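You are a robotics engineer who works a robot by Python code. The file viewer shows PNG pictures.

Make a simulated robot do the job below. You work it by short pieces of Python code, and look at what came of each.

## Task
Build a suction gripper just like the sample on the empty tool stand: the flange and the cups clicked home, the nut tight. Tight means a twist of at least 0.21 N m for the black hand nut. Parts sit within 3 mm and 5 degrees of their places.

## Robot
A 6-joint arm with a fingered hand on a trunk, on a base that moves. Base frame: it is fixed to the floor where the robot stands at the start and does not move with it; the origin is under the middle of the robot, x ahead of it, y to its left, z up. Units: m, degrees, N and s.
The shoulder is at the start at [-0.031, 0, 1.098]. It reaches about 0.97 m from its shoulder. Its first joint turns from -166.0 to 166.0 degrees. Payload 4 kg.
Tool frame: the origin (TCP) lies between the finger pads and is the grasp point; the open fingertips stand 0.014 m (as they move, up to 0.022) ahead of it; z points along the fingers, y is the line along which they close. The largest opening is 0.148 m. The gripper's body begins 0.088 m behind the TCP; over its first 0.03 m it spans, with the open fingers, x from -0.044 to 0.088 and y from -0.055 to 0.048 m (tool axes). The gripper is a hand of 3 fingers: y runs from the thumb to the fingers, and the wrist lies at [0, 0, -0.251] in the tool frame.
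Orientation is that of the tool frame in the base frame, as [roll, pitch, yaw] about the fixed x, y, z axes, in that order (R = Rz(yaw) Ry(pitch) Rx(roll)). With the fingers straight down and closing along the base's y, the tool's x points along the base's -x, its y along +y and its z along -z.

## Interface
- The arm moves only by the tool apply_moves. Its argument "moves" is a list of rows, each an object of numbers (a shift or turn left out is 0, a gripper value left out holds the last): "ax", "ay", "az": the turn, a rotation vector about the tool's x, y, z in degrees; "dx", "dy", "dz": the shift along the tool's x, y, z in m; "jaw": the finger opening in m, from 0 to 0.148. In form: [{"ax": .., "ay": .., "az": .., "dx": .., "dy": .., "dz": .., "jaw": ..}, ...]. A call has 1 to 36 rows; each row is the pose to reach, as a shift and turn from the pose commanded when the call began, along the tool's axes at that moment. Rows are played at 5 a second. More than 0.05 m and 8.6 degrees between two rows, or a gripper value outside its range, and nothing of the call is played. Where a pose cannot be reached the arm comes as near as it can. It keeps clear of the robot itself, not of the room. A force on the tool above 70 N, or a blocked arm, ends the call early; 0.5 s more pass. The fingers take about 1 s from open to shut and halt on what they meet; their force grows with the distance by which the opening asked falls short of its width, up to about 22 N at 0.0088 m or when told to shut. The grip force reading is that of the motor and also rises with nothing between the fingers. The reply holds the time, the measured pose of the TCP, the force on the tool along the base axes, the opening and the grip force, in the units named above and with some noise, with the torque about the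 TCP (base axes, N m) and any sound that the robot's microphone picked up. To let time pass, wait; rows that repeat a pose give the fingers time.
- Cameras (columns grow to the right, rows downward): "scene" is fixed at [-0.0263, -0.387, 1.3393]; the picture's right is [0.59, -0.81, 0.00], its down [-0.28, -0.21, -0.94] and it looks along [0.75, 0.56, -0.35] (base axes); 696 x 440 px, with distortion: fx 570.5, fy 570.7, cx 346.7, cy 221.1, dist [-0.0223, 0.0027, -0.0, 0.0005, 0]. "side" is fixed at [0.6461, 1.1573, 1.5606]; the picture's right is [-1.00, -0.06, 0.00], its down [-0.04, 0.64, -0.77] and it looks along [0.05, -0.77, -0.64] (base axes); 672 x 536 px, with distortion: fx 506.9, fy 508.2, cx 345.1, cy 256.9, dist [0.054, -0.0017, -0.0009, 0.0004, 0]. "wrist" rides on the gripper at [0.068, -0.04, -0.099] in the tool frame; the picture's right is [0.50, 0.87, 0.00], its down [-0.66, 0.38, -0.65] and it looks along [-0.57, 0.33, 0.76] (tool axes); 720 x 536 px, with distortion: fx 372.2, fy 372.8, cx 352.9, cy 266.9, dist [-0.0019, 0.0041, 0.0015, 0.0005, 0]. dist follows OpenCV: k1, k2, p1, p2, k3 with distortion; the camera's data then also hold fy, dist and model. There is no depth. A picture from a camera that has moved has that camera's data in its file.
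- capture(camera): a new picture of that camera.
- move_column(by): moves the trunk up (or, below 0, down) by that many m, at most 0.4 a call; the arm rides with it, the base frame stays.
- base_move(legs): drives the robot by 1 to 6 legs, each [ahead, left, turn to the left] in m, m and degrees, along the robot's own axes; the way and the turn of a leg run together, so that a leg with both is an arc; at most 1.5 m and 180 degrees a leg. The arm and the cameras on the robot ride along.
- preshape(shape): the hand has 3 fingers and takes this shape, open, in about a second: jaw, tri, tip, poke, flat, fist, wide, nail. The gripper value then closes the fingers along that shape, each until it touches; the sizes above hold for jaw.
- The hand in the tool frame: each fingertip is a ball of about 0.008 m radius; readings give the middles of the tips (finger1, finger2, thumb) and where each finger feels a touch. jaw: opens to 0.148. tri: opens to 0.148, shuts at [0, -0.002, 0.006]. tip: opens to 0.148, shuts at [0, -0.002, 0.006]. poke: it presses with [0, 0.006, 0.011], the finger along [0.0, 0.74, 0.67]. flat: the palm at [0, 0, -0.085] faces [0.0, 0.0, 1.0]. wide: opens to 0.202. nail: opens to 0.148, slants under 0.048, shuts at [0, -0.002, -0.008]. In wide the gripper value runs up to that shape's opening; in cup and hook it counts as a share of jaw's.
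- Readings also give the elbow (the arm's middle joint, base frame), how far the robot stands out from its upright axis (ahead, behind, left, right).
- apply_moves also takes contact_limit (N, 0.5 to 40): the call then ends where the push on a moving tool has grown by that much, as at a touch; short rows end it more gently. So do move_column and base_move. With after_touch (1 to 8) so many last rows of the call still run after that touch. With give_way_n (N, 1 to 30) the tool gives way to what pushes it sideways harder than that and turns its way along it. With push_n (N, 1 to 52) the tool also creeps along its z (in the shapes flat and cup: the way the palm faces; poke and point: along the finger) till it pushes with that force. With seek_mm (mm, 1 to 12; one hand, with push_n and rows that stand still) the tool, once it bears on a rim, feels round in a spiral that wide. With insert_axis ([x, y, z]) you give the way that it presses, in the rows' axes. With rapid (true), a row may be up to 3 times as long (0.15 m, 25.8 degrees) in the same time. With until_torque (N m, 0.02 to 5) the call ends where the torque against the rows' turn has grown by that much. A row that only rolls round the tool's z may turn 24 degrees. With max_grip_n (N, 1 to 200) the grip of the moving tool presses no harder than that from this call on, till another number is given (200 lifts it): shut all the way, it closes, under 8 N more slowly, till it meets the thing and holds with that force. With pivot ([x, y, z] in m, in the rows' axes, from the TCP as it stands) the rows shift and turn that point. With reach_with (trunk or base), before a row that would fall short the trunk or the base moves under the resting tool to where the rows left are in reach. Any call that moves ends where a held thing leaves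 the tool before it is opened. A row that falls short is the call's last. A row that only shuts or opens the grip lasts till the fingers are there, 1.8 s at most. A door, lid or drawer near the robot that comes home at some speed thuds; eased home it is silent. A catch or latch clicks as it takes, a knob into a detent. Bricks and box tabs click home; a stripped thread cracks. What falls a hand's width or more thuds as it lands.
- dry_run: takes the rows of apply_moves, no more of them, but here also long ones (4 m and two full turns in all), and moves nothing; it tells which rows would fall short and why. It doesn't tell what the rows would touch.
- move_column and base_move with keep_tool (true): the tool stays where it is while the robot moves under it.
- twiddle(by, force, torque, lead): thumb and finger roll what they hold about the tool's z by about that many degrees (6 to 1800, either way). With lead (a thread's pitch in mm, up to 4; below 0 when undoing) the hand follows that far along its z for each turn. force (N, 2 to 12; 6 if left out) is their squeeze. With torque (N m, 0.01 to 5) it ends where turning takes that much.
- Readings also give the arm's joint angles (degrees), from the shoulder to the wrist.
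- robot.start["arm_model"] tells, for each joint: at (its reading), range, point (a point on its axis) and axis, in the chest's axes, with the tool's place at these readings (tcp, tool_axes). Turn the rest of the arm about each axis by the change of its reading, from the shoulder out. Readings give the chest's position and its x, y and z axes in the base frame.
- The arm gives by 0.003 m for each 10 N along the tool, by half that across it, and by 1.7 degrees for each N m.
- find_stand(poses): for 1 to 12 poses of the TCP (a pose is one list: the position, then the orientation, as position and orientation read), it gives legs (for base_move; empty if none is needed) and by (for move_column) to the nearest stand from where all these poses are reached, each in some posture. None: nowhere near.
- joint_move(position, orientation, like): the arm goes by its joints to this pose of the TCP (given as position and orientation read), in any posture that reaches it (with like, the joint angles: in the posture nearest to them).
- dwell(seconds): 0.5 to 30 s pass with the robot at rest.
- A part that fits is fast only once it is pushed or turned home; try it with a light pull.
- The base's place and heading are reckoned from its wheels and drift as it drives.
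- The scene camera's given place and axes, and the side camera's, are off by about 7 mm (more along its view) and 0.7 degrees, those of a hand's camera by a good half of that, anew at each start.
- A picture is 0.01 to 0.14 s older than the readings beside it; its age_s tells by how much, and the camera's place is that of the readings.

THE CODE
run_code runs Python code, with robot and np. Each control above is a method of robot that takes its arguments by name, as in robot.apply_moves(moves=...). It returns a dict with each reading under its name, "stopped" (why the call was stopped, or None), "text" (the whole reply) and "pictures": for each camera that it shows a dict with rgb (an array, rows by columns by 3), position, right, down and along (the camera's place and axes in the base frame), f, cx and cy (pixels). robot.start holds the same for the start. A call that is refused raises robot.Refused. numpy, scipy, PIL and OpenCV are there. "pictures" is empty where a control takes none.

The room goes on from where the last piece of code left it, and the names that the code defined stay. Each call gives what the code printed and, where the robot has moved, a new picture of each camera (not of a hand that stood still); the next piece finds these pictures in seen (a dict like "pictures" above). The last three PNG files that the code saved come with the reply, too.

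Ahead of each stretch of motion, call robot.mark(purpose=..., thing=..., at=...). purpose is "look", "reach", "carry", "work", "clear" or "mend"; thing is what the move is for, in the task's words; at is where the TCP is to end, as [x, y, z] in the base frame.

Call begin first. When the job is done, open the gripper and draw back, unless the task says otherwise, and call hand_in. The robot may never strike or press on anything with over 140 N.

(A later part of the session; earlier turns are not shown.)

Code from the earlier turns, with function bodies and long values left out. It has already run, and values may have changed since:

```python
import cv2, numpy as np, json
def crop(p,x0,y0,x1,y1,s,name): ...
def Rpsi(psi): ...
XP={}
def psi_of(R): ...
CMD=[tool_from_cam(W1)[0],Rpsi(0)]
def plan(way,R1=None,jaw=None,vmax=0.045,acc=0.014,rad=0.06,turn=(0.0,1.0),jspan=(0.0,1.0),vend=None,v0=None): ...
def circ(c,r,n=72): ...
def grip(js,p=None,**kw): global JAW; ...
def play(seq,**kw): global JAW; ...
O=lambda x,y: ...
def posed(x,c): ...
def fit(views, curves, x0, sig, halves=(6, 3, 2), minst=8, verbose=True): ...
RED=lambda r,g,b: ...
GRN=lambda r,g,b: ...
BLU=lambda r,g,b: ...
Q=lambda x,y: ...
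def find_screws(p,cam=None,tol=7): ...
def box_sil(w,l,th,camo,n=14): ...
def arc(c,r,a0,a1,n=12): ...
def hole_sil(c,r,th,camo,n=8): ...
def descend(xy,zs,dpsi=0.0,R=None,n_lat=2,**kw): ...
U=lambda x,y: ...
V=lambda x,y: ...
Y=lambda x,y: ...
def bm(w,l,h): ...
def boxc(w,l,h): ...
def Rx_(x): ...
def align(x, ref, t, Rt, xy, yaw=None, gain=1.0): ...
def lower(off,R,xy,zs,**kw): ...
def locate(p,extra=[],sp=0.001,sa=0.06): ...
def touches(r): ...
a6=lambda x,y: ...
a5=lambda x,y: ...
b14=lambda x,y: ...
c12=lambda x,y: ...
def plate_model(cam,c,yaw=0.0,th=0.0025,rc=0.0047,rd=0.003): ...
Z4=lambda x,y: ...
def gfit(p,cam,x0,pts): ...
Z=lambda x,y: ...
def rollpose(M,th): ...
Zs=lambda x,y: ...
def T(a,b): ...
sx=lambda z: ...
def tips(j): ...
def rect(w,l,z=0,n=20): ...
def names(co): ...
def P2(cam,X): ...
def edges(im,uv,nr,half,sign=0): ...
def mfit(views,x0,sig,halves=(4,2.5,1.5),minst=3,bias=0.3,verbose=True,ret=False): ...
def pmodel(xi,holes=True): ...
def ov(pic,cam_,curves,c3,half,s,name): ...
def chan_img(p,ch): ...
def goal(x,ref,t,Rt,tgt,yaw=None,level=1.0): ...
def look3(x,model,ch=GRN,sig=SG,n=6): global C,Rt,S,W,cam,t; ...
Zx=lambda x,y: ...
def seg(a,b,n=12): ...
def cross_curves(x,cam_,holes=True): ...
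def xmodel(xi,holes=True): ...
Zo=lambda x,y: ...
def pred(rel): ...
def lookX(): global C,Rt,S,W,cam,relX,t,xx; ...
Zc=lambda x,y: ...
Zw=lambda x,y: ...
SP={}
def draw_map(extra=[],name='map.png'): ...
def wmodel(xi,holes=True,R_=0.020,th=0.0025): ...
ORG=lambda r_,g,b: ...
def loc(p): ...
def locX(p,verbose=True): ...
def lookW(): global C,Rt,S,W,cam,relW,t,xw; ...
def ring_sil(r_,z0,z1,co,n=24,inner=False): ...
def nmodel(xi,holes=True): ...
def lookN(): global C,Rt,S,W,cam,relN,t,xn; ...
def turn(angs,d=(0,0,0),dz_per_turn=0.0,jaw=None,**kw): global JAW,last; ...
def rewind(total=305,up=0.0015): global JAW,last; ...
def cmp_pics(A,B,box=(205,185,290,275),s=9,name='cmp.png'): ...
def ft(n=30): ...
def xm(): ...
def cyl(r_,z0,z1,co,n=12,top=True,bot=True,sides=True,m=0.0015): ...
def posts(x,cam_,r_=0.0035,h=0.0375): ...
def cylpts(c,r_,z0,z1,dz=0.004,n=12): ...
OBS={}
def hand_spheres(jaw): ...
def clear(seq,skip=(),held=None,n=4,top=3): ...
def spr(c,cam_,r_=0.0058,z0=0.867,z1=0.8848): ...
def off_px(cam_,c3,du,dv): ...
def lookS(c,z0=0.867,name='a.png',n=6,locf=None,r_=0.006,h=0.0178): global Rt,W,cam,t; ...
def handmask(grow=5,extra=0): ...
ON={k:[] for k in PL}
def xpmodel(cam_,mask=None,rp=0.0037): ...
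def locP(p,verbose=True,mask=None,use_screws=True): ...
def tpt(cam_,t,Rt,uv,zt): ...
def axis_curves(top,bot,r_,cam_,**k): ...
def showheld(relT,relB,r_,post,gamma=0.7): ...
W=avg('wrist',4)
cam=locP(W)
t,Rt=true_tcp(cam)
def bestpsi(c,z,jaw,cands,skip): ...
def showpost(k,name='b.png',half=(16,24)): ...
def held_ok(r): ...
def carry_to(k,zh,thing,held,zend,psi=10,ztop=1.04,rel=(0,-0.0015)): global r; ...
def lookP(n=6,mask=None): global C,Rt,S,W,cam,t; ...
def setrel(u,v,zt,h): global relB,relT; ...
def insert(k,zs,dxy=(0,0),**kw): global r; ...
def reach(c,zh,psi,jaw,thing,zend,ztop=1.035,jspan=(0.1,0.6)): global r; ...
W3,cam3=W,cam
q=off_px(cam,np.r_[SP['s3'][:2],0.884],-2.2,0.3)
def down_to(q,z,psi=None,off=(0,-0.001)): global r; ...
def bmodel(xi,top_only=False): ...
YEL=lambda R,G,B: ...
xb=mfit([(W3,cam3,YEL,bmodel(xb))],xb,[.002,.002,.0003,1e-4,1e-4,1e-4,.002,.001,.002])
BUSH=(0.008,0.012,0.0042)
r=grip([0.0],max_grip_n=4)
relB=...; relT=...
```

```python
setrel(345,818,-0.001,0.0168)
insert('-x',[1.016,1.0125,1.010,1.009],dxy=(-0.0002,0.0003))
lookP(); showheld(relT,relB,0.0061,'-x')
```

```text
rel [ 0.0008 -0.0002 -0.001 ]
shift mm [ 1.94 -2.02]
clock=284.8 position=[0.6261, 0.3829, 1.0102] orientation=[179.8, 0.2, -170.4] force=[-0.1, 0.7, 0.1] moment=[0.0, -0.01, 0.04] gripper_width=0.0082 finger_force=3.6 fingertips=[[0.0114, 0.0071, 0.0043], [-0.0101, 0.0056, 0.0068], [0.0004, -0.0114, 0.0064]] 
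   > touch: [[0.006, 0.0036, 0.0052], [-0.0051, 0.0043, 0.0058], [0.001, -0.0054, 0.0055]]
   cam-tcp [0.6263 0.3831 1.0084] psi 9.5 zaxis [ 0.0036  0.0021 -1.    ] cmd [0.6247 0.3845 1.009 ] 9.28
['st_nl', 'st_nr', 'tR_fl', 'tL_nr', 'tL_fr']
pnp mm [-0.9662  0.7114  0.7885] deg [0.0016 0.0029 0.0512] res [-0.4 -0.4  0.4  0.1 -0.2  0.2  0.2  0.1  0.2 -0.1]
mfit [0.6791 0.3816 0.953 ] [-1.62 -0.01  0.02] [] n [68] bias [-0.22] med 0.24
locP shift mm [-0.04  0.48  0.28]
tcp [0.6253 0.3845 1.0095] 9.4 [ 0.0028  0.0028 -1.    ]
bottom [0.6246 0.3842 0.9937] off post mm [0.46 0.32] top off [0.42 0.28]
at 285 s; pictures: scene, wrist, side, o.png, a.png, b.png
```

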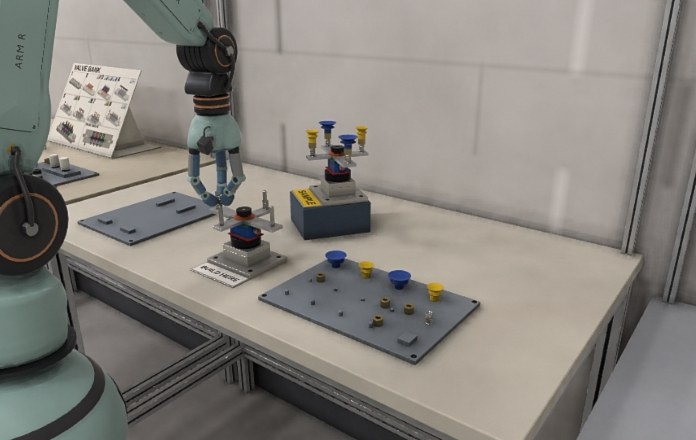

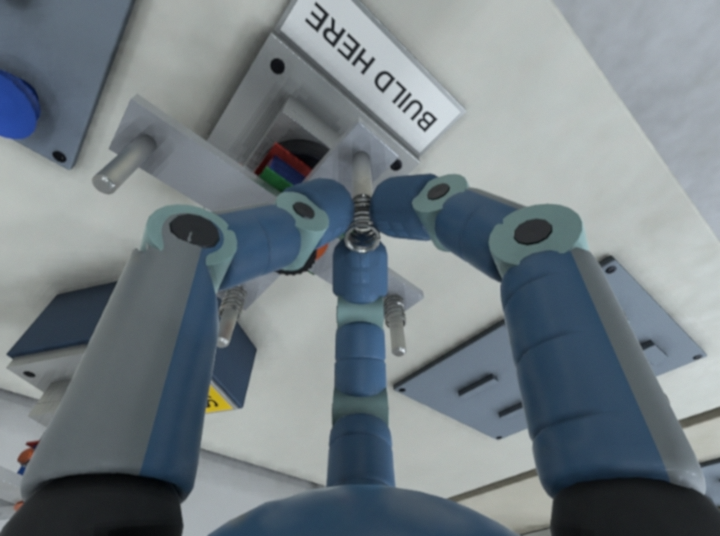

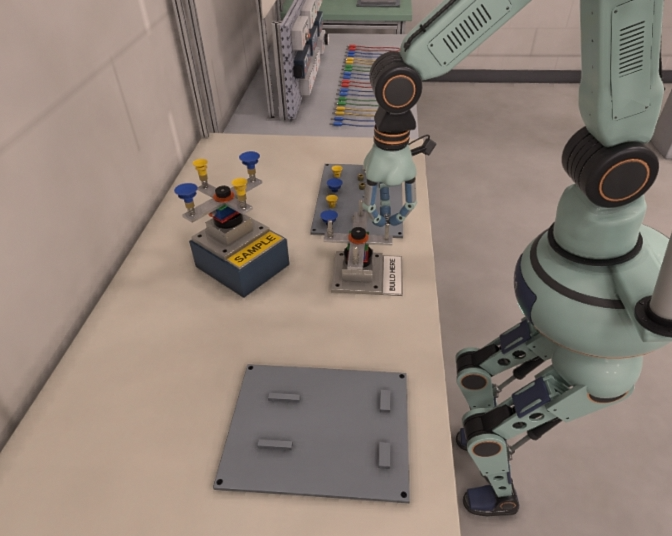

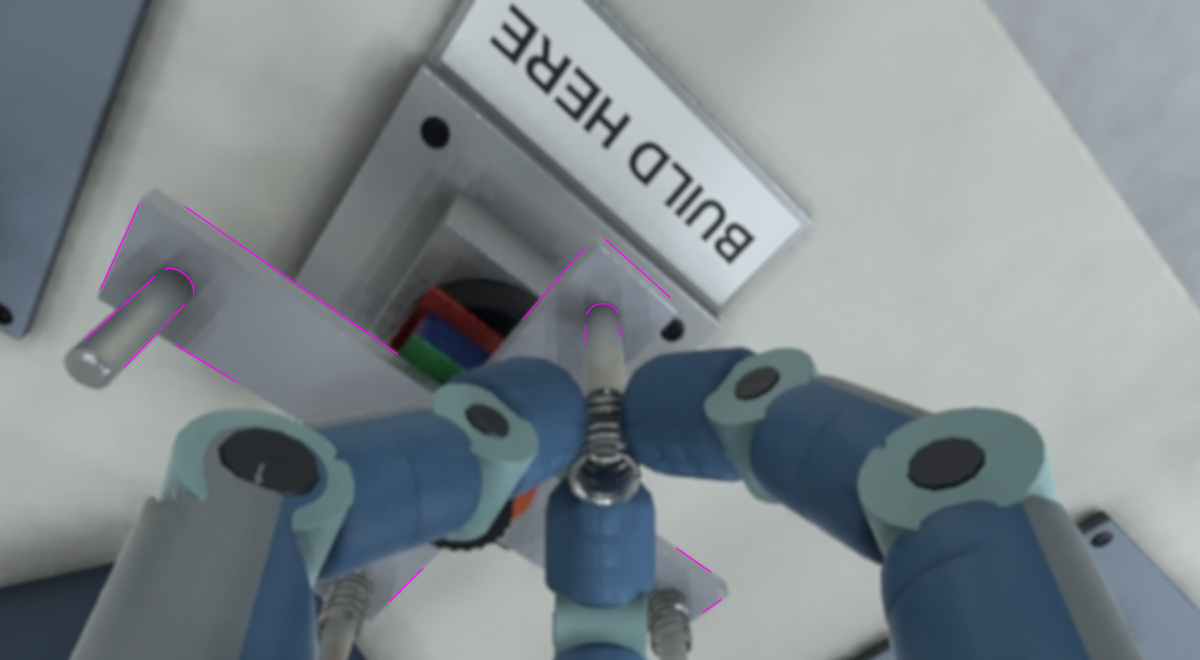

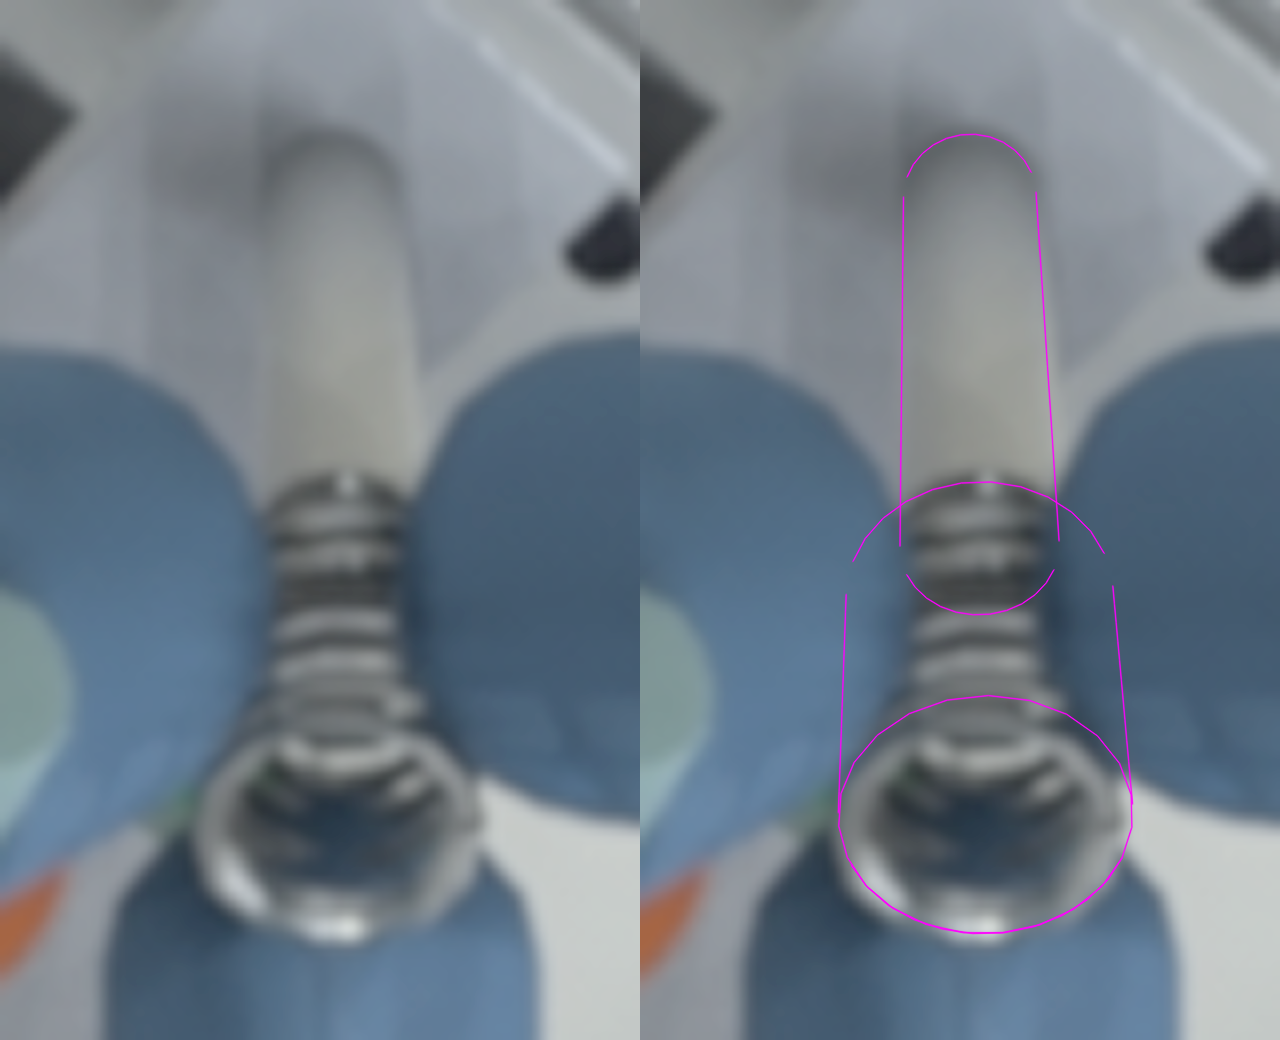

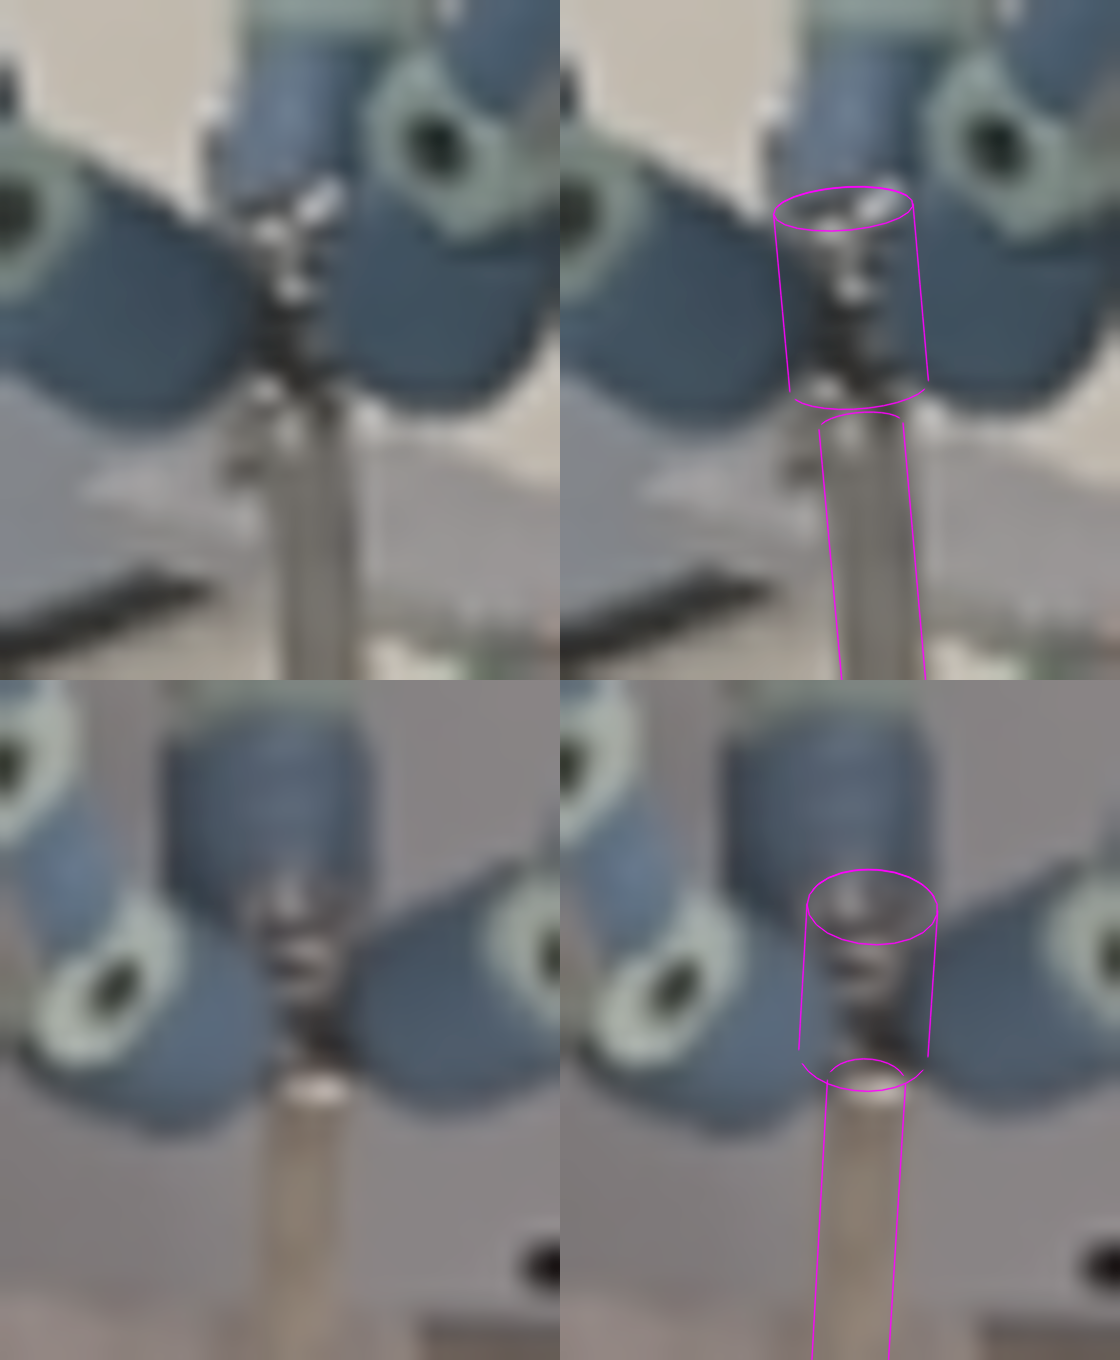

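```python
def thread_release(k,zs,jaw=0.016,dxy=(0,0),lim=2.5):
    global r
    insert(k,zs,dxy=dxy,contact_limit=lim)
    if not r['stopped'] and r['force'][2]<2.5:
        r=grip([jaw],max_grip_n=200); return True
    return False
ok=thread_release('-x',[1.007,1.005,1.003,1.001,0.999])
if ok: ON['-x']=['spring']
lookP(); showpost('-x'); crop(W,320,135,400,265,8,'a.png')
```

```text
shift mm [-0.42 -0.28]
clock=286.5 position=[0.6272, 0.3821, 1.0018] orientation=[179.8, 0.3, -170.4] force=[0.9, -0.2, 0.9] moment=[0.01, 0.06, -0.01] gripper_width=0.0068 finger_force=4.1 fingertips=[[0.0078, 0.0037, 0.004], [-0.0067, 0.0045, 0.0038], [0.0001, -0.0076, 0.0039]] 
   > stopped in row 5: the force on the tool changed by as much as was asked; the commanded pose now lies on the row's line, as far along as the tool got
   STOPPED stopped in row 5: the force on the tool changed by as much as was asked; the commanded pose now lies on the row's line, as far along as the tool got
   cam-tcp [0.6265 0.3825 1.0023] psi 9.64 zaxis [ 0.0057  0.0033 -1.    ] cmd [0.6249 0.3842 1.0021] 9.35
['st_nr', 'tR_fl', 'tL_nr', 'tL_fr']
pnp mm [-1.4834  0.7304 -0.394 ] deg [-0.0155  0.0287 -0.043 ] res [ 0.5  0.1 -0.3 -0.1 -0.1  0.2  0.  -0.5]
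mfit [0.6792 0.3816 0.9529] [-1.62 -0.03  0.05] [] n [65] bias [-0.16] med 0.18
locP shift mm [-0.06  0.54  0.37]
tcp [0.6249 0.3838 1.0023] 9.4 [ 0.0051  0.0041 -1.    ]
at 287 s; pictures: scene, wrist, side, o.png, b.png, a.png
```

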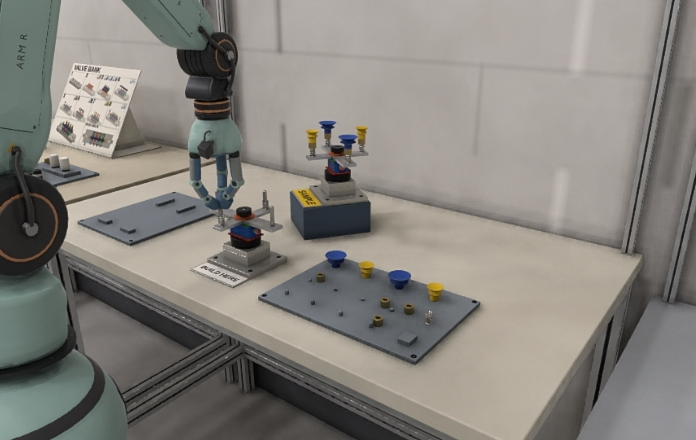

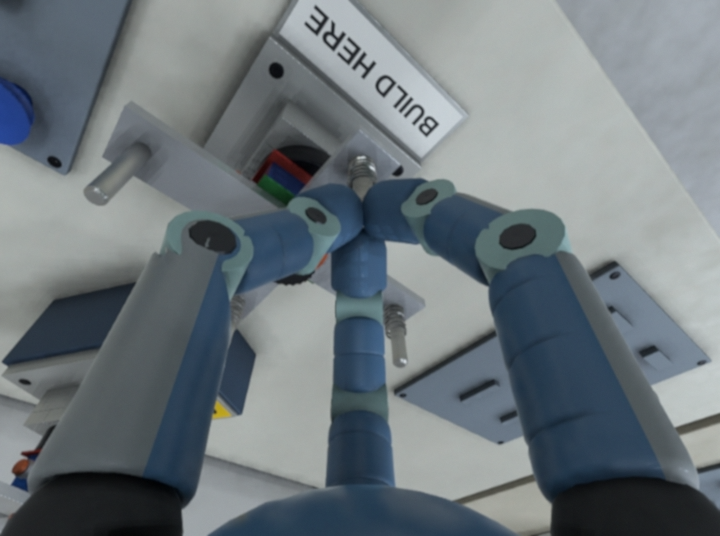

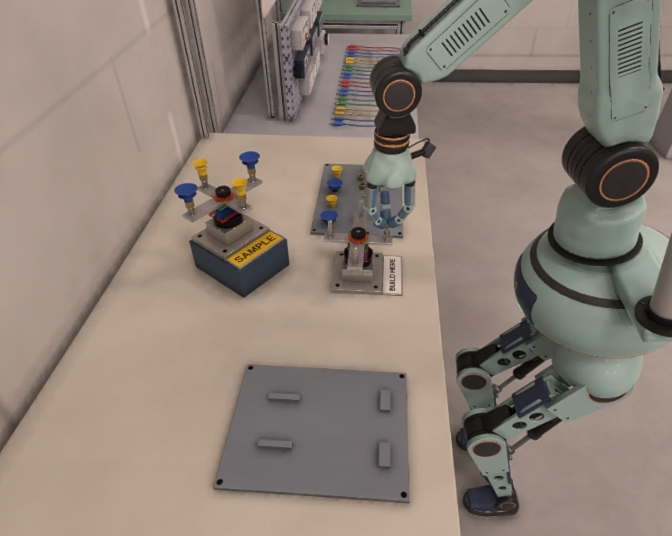

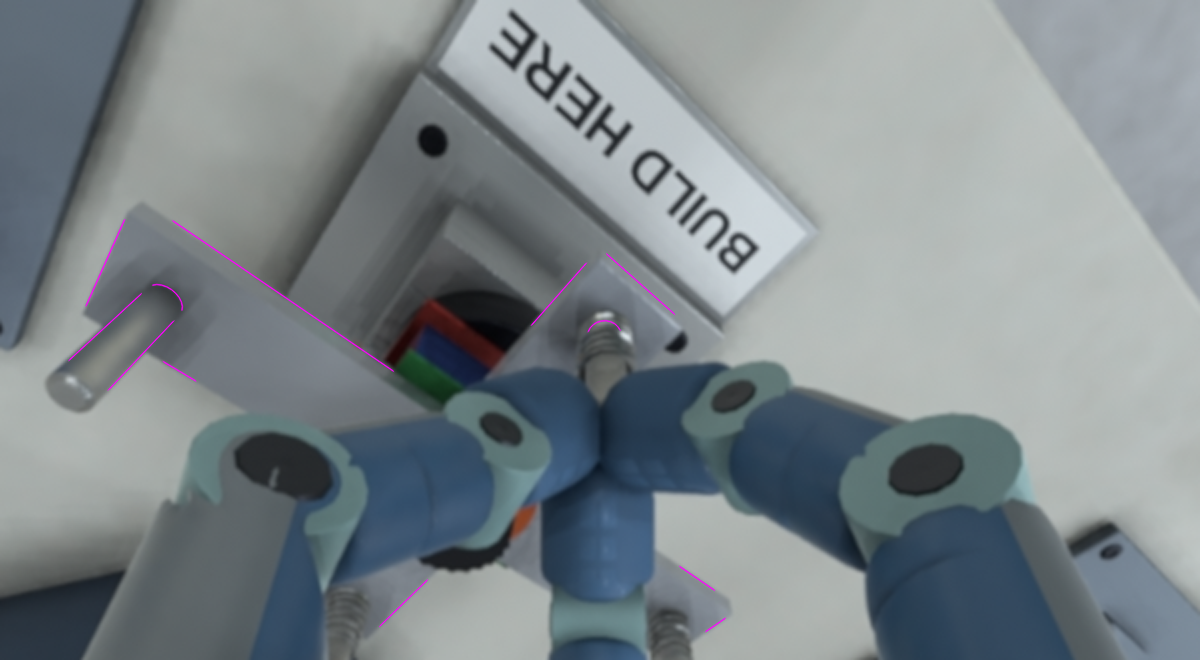

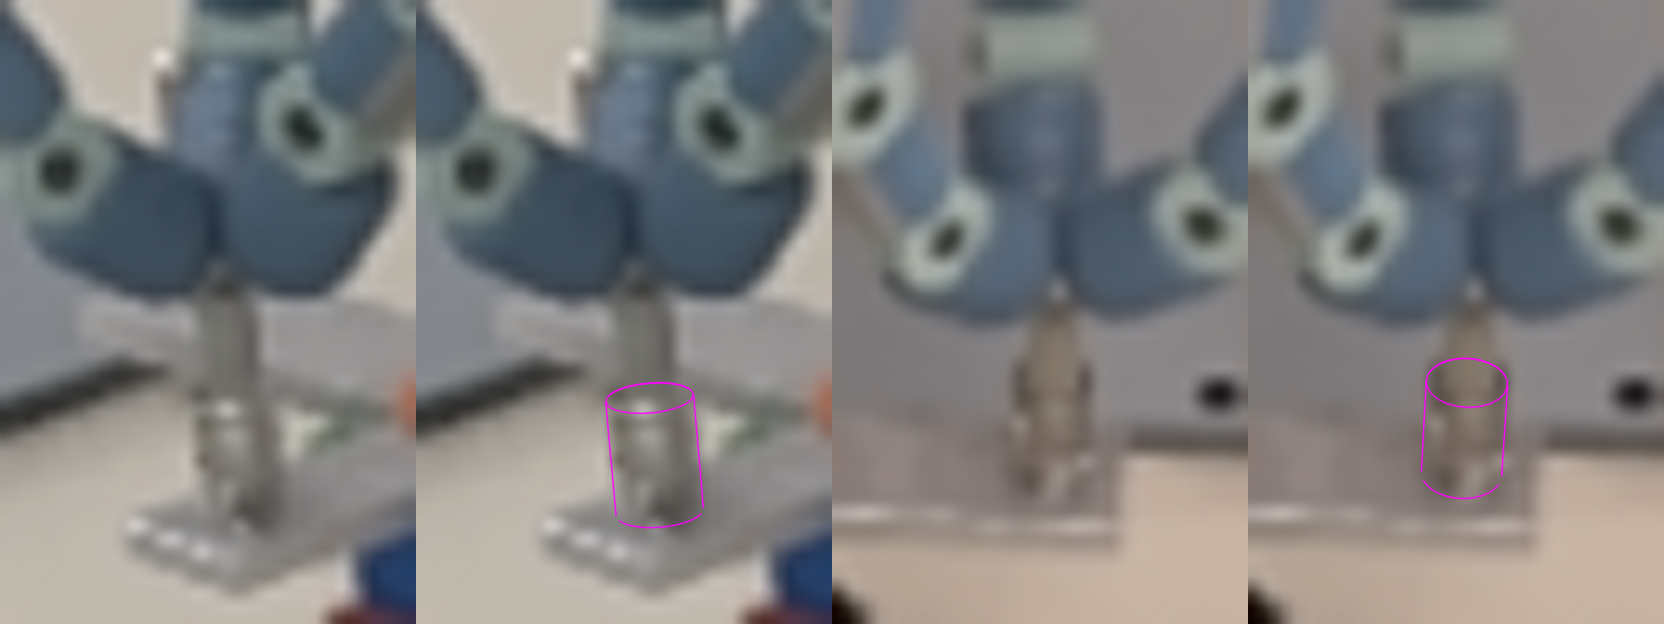

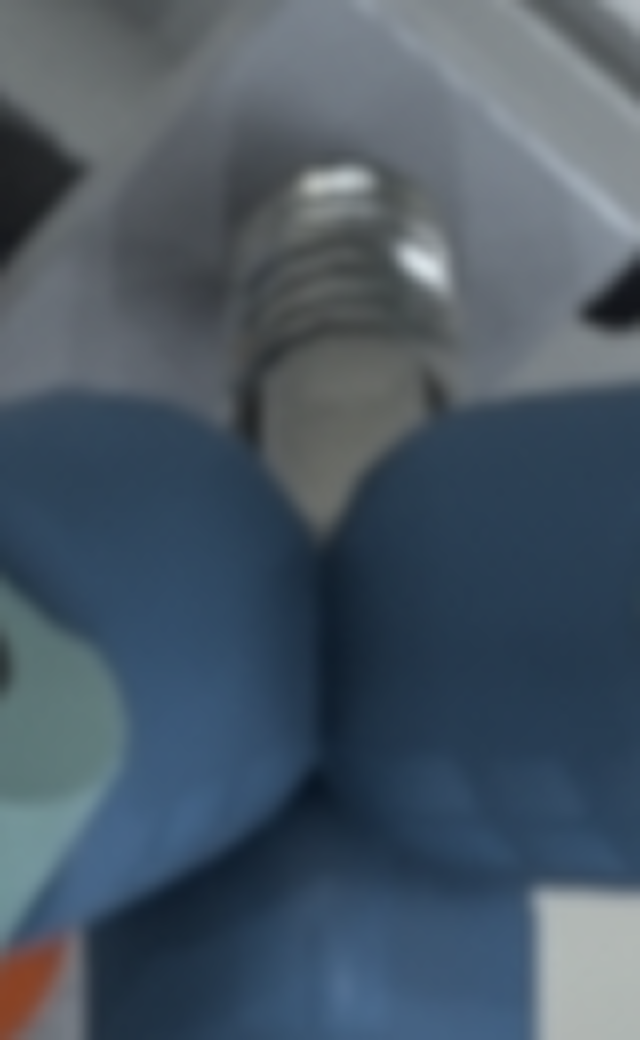

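```python
ON['-x']=['spring']
CMD[0]=t.copy(); CMD[1]=Rt.copy(); JAW=0.0
reach(SP['s4'],0.908,0,0.016,'spring',0.885,jspan=(0.03,0.3))
lookS(SP['s4'])
```

```text
gaps [('post-x', np.float64(2.5), 0), ('s4', np.float64(12.0), 14), ('b3', np.float64(23.8), 14), ('pedestal', np.float64(31.9), 14), ('cY2', np.float64(32.6), 14)] rows 15
clock=290.9 position=[0.6799, -0.0155, 0.9094] orientation=[-179.8, -0.4, -179.4] force=[-0.2, 0.6, 1.0] moment=[0.02, 0.0, -0.03] gripper_width=0.017 finger_force=0.0 fingertips=[[0.0147, 0.0083, 0.0065], [-0.0139, 0.0073, 0.0064], [0.0004, -0.0151, 0.0064]] 
   cam-tcp [ 0.6799 -0.0149  0.9083] psi 0.58 zaxis [-0.0093 -0.0053 -0.9999] cmd [ 0.6784 -0.0163  0.908 ] -0.0
['tR_fr']
pnp mm [0.1437 0.088  0.1716] deg [ 0.0009 -0.003   0.0008] res [0. 0.]
tcp [ 0.68   -0.0148  0.9084] 0.6 z axis [-0.0092 -0.0053 -0.9999] part-tcp mm [-1.58 -2.42]
at 291 s; pictures: scene, wrist, side, a.png
```

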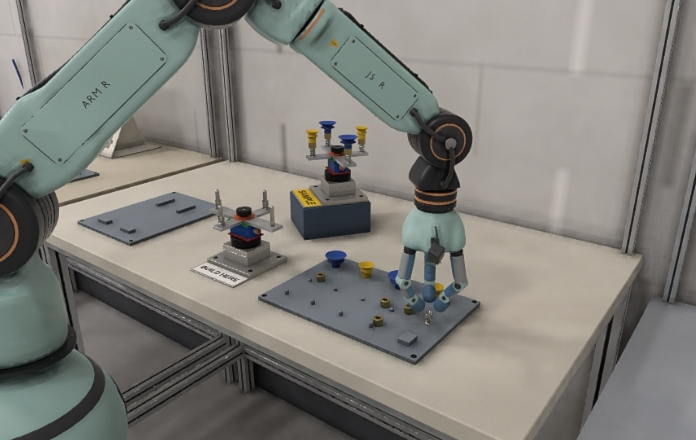

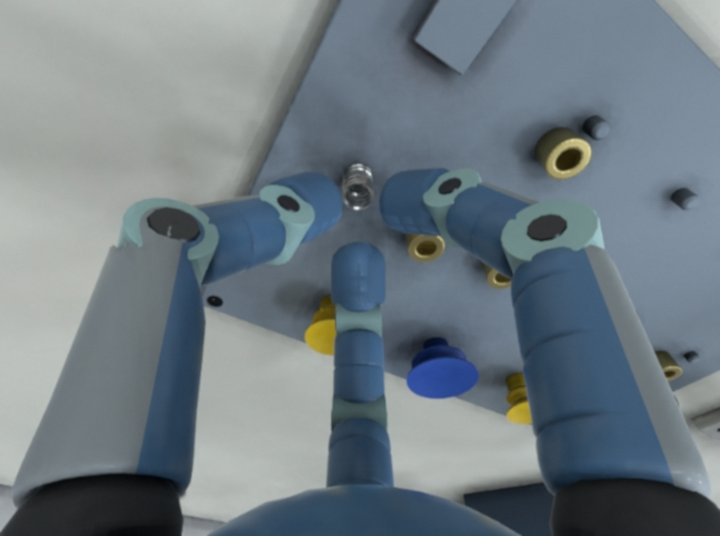

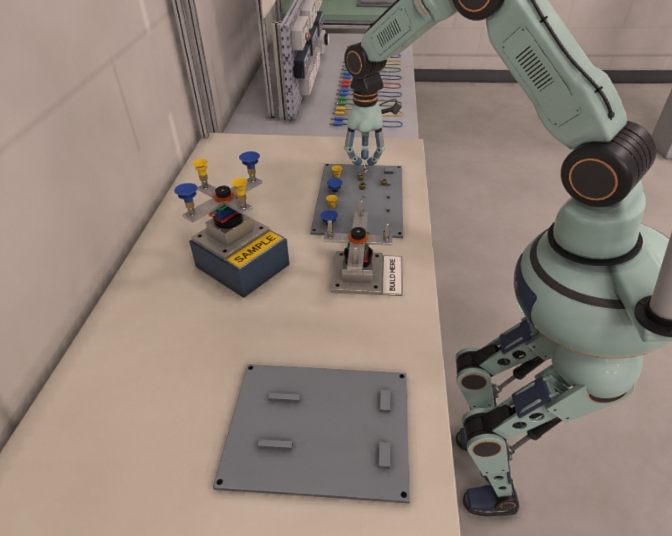

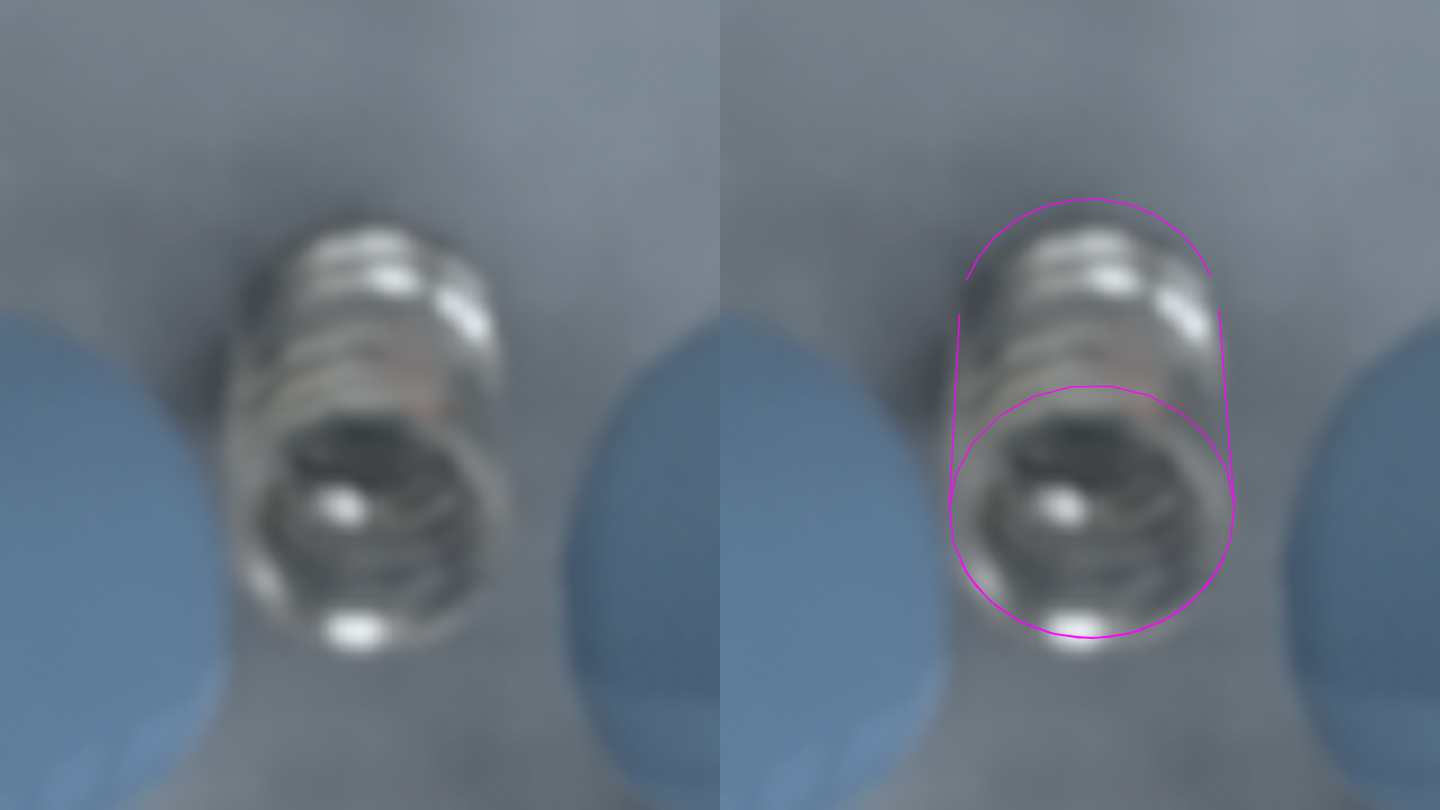

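```python
W4,cam4=W,cam
q=off_px(cam,np.r_[SP['s4'][:2],0.884],-0.6,1.4); print(q)
down_to(q,0.886,0)
lookS(q)
```

```text
[ 0.6791 -0.0172  0.884 ]
clock=292.0 position=[0.6799, -0.0175, 0.8869] orientation=[179.7, 0.1, 179.8] force=[0.4, 0.6, -0.4] moment=[-0.02, -0.01, 0.0] gripper_width=0.017 finger_force=0.0 fingertips=[[0.0147, 0.0083, 0.0065], [-0.0139, 0.0073, 0.0064], [0.0004, -0.0151, 0.0064]] 
   cam-tcp [ 0.679  -0.0178  0.8851] psi -0.18 zaxis [ 0.0012  0.004  -1.    ] cmd [ 0.6791 -0.0162  0.886 ] -0.0
['tR_fr']
pnp mm [0.2221 0.0247 0.3232] deg [ 0.0004 -0.0048  0.0001] res [-0.  0.]
tcp [ 0.6793 -0.0178  0.8855] -0.2 z axis [ 0.0013  0.004  -1.    ] part-tcp mm [-0.2   0.64]
at 292 s; pictures: scene, wrist, side, a.png
```

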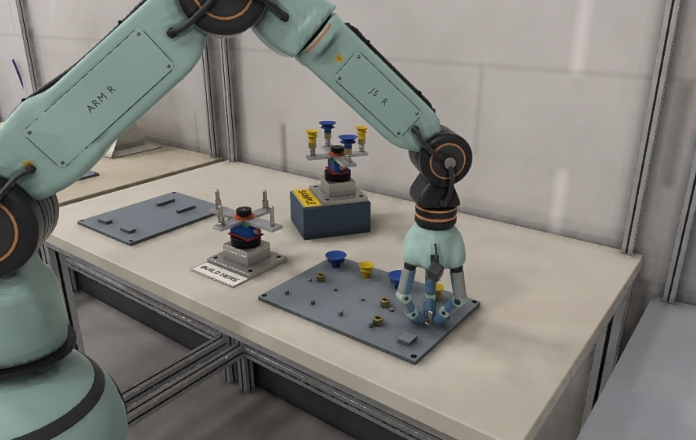

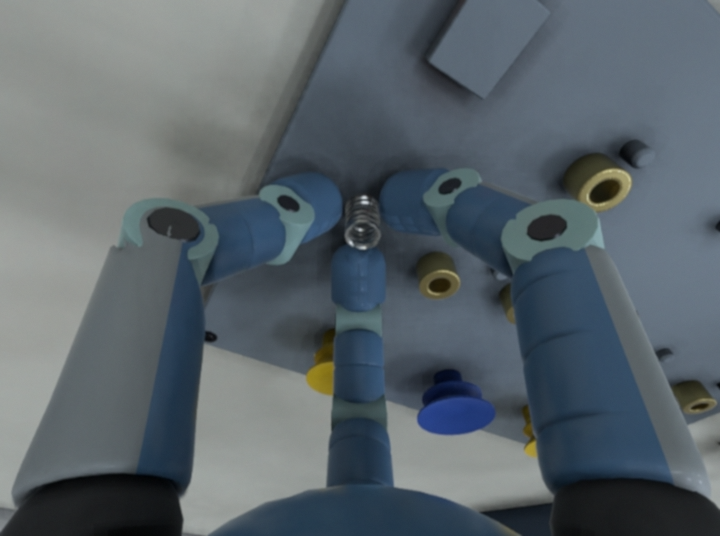

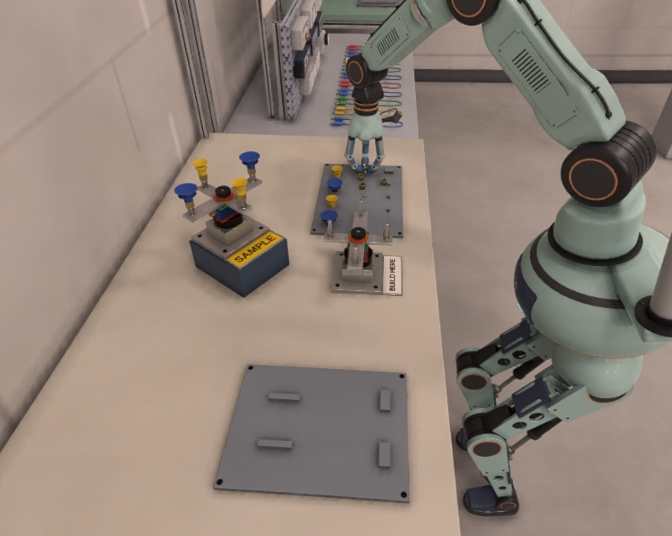

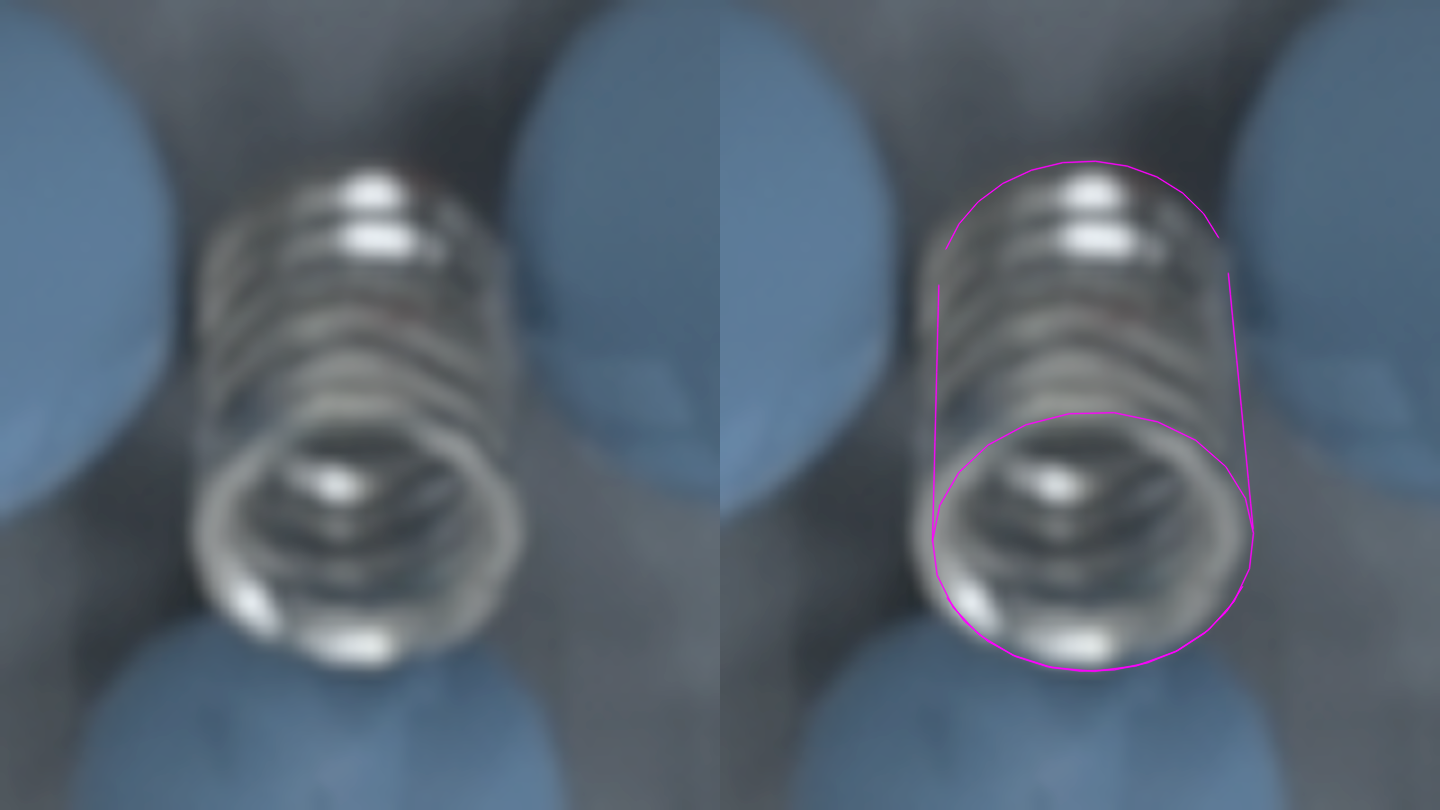

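```python
CMD[0]=t.copy(); CMD[1]=Rt.copy()
r=grip([0.0],max_grip_n=4)
if 'touch' in r and held_ok(r):
    del OBS['s4']
    carry_to('-y',1.016,'spring',(0.006,0.018),1.003,rel=(0.0003,-0.0005))
    lookP(); relT=np.array([-0.0,-0.0005,-0.0002]); relB=relT+[0,0,0.017]; showheld(relT,relB,0.0061,'-y')
```

```text
clock=292.9 position=[0.6798, -0.0175, 0.8871] orientation=[179.7, 0.1, 179.8] force=[0.6, 0.0, -0.4] moment=[0.0, 0.03, -0.01] gripper_width=0.0075 finger_force=4.3 fingertips=[[0.0111, 0.0057, 0.0059], [-0.0107, 0.0064, 0.0063], [0.0005, -0.0108, 0.0067]] 
   > mean force: [-0.03, -0.09, 0.26]
   > touch: [[0.0048, 0.0042, 0.0065], [-0.0051, 0.0039, 0.0061], [0.0003, -0.0049, 0.0057]]
   cam-tcp [ 0.6789 -0.0177  0.8853] psi -0.17 zaxis [ 0.0013  0.0037 -1.    ] cmd [ 0.6793 -0.0178  0.8855] -0.18
gaps [('post-y', np.float64(4.6), 12), ('b3', np.float64(17.0), 0), ('pedestal', np.float64(25.1), 0), ('cY2', np.float64(28.8), 0)] rows 13
clock=295.9 position=[0.6761, 0.3084, 1.0178] orientation=[-179.7, -0.2, -169.9] force=[0.3, -0.3, -0.1] moment=[0.0, 0.0, 0.0] gripper_width=0.0084 finger_force=4.1 fingertips=[[0.0109, 0.0075, 0.0067], [-0.0115, 0.0068, 0.0053], [0.0005, -0.0108, 0.0067]] 
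   > touch: [[0.0055, 0.0051, 0.0056], [-0.0057, 0.004, 0.0052], [-0.0004, -0.0055, 0.0063]]
   cam-tcp [0.676  0.3075 1.0164] psi 9.93 zaxis [ 0.001  -0.0042 -1.    ] cmd [0.6769 0.3077 1.016 ] 10.0
['st_nr', 'tR_fl', 'tL_fr', 'sa_nr', 'sa_nl']
pnp mm [-1.4296  1.1918  0.0711] deg [-0.012   0.0288  0.0433] res [ 0.2  0.1 -0.3  0.1  0.2 -0.2 -0.   0.1  0.1 -0.3]
mfit [0.6791 0.3825 0.9526] [-1.7   0.    0.07] [] n [47] bias [0.07] med 0.18
locP shift mm [-0.04 -0.39  0.74]
tcp [0.6742 0.3083 1.0171] 9.9 [ 0.0008 -0.0039 -1.    ]
bottom [0.6743 0.3078 1.0003] off post mm [-2.38  0.62] top off [-2.39  0.69]
at 296 s; pictures: scene, wrist, side, o.png, a.png, b.png
```

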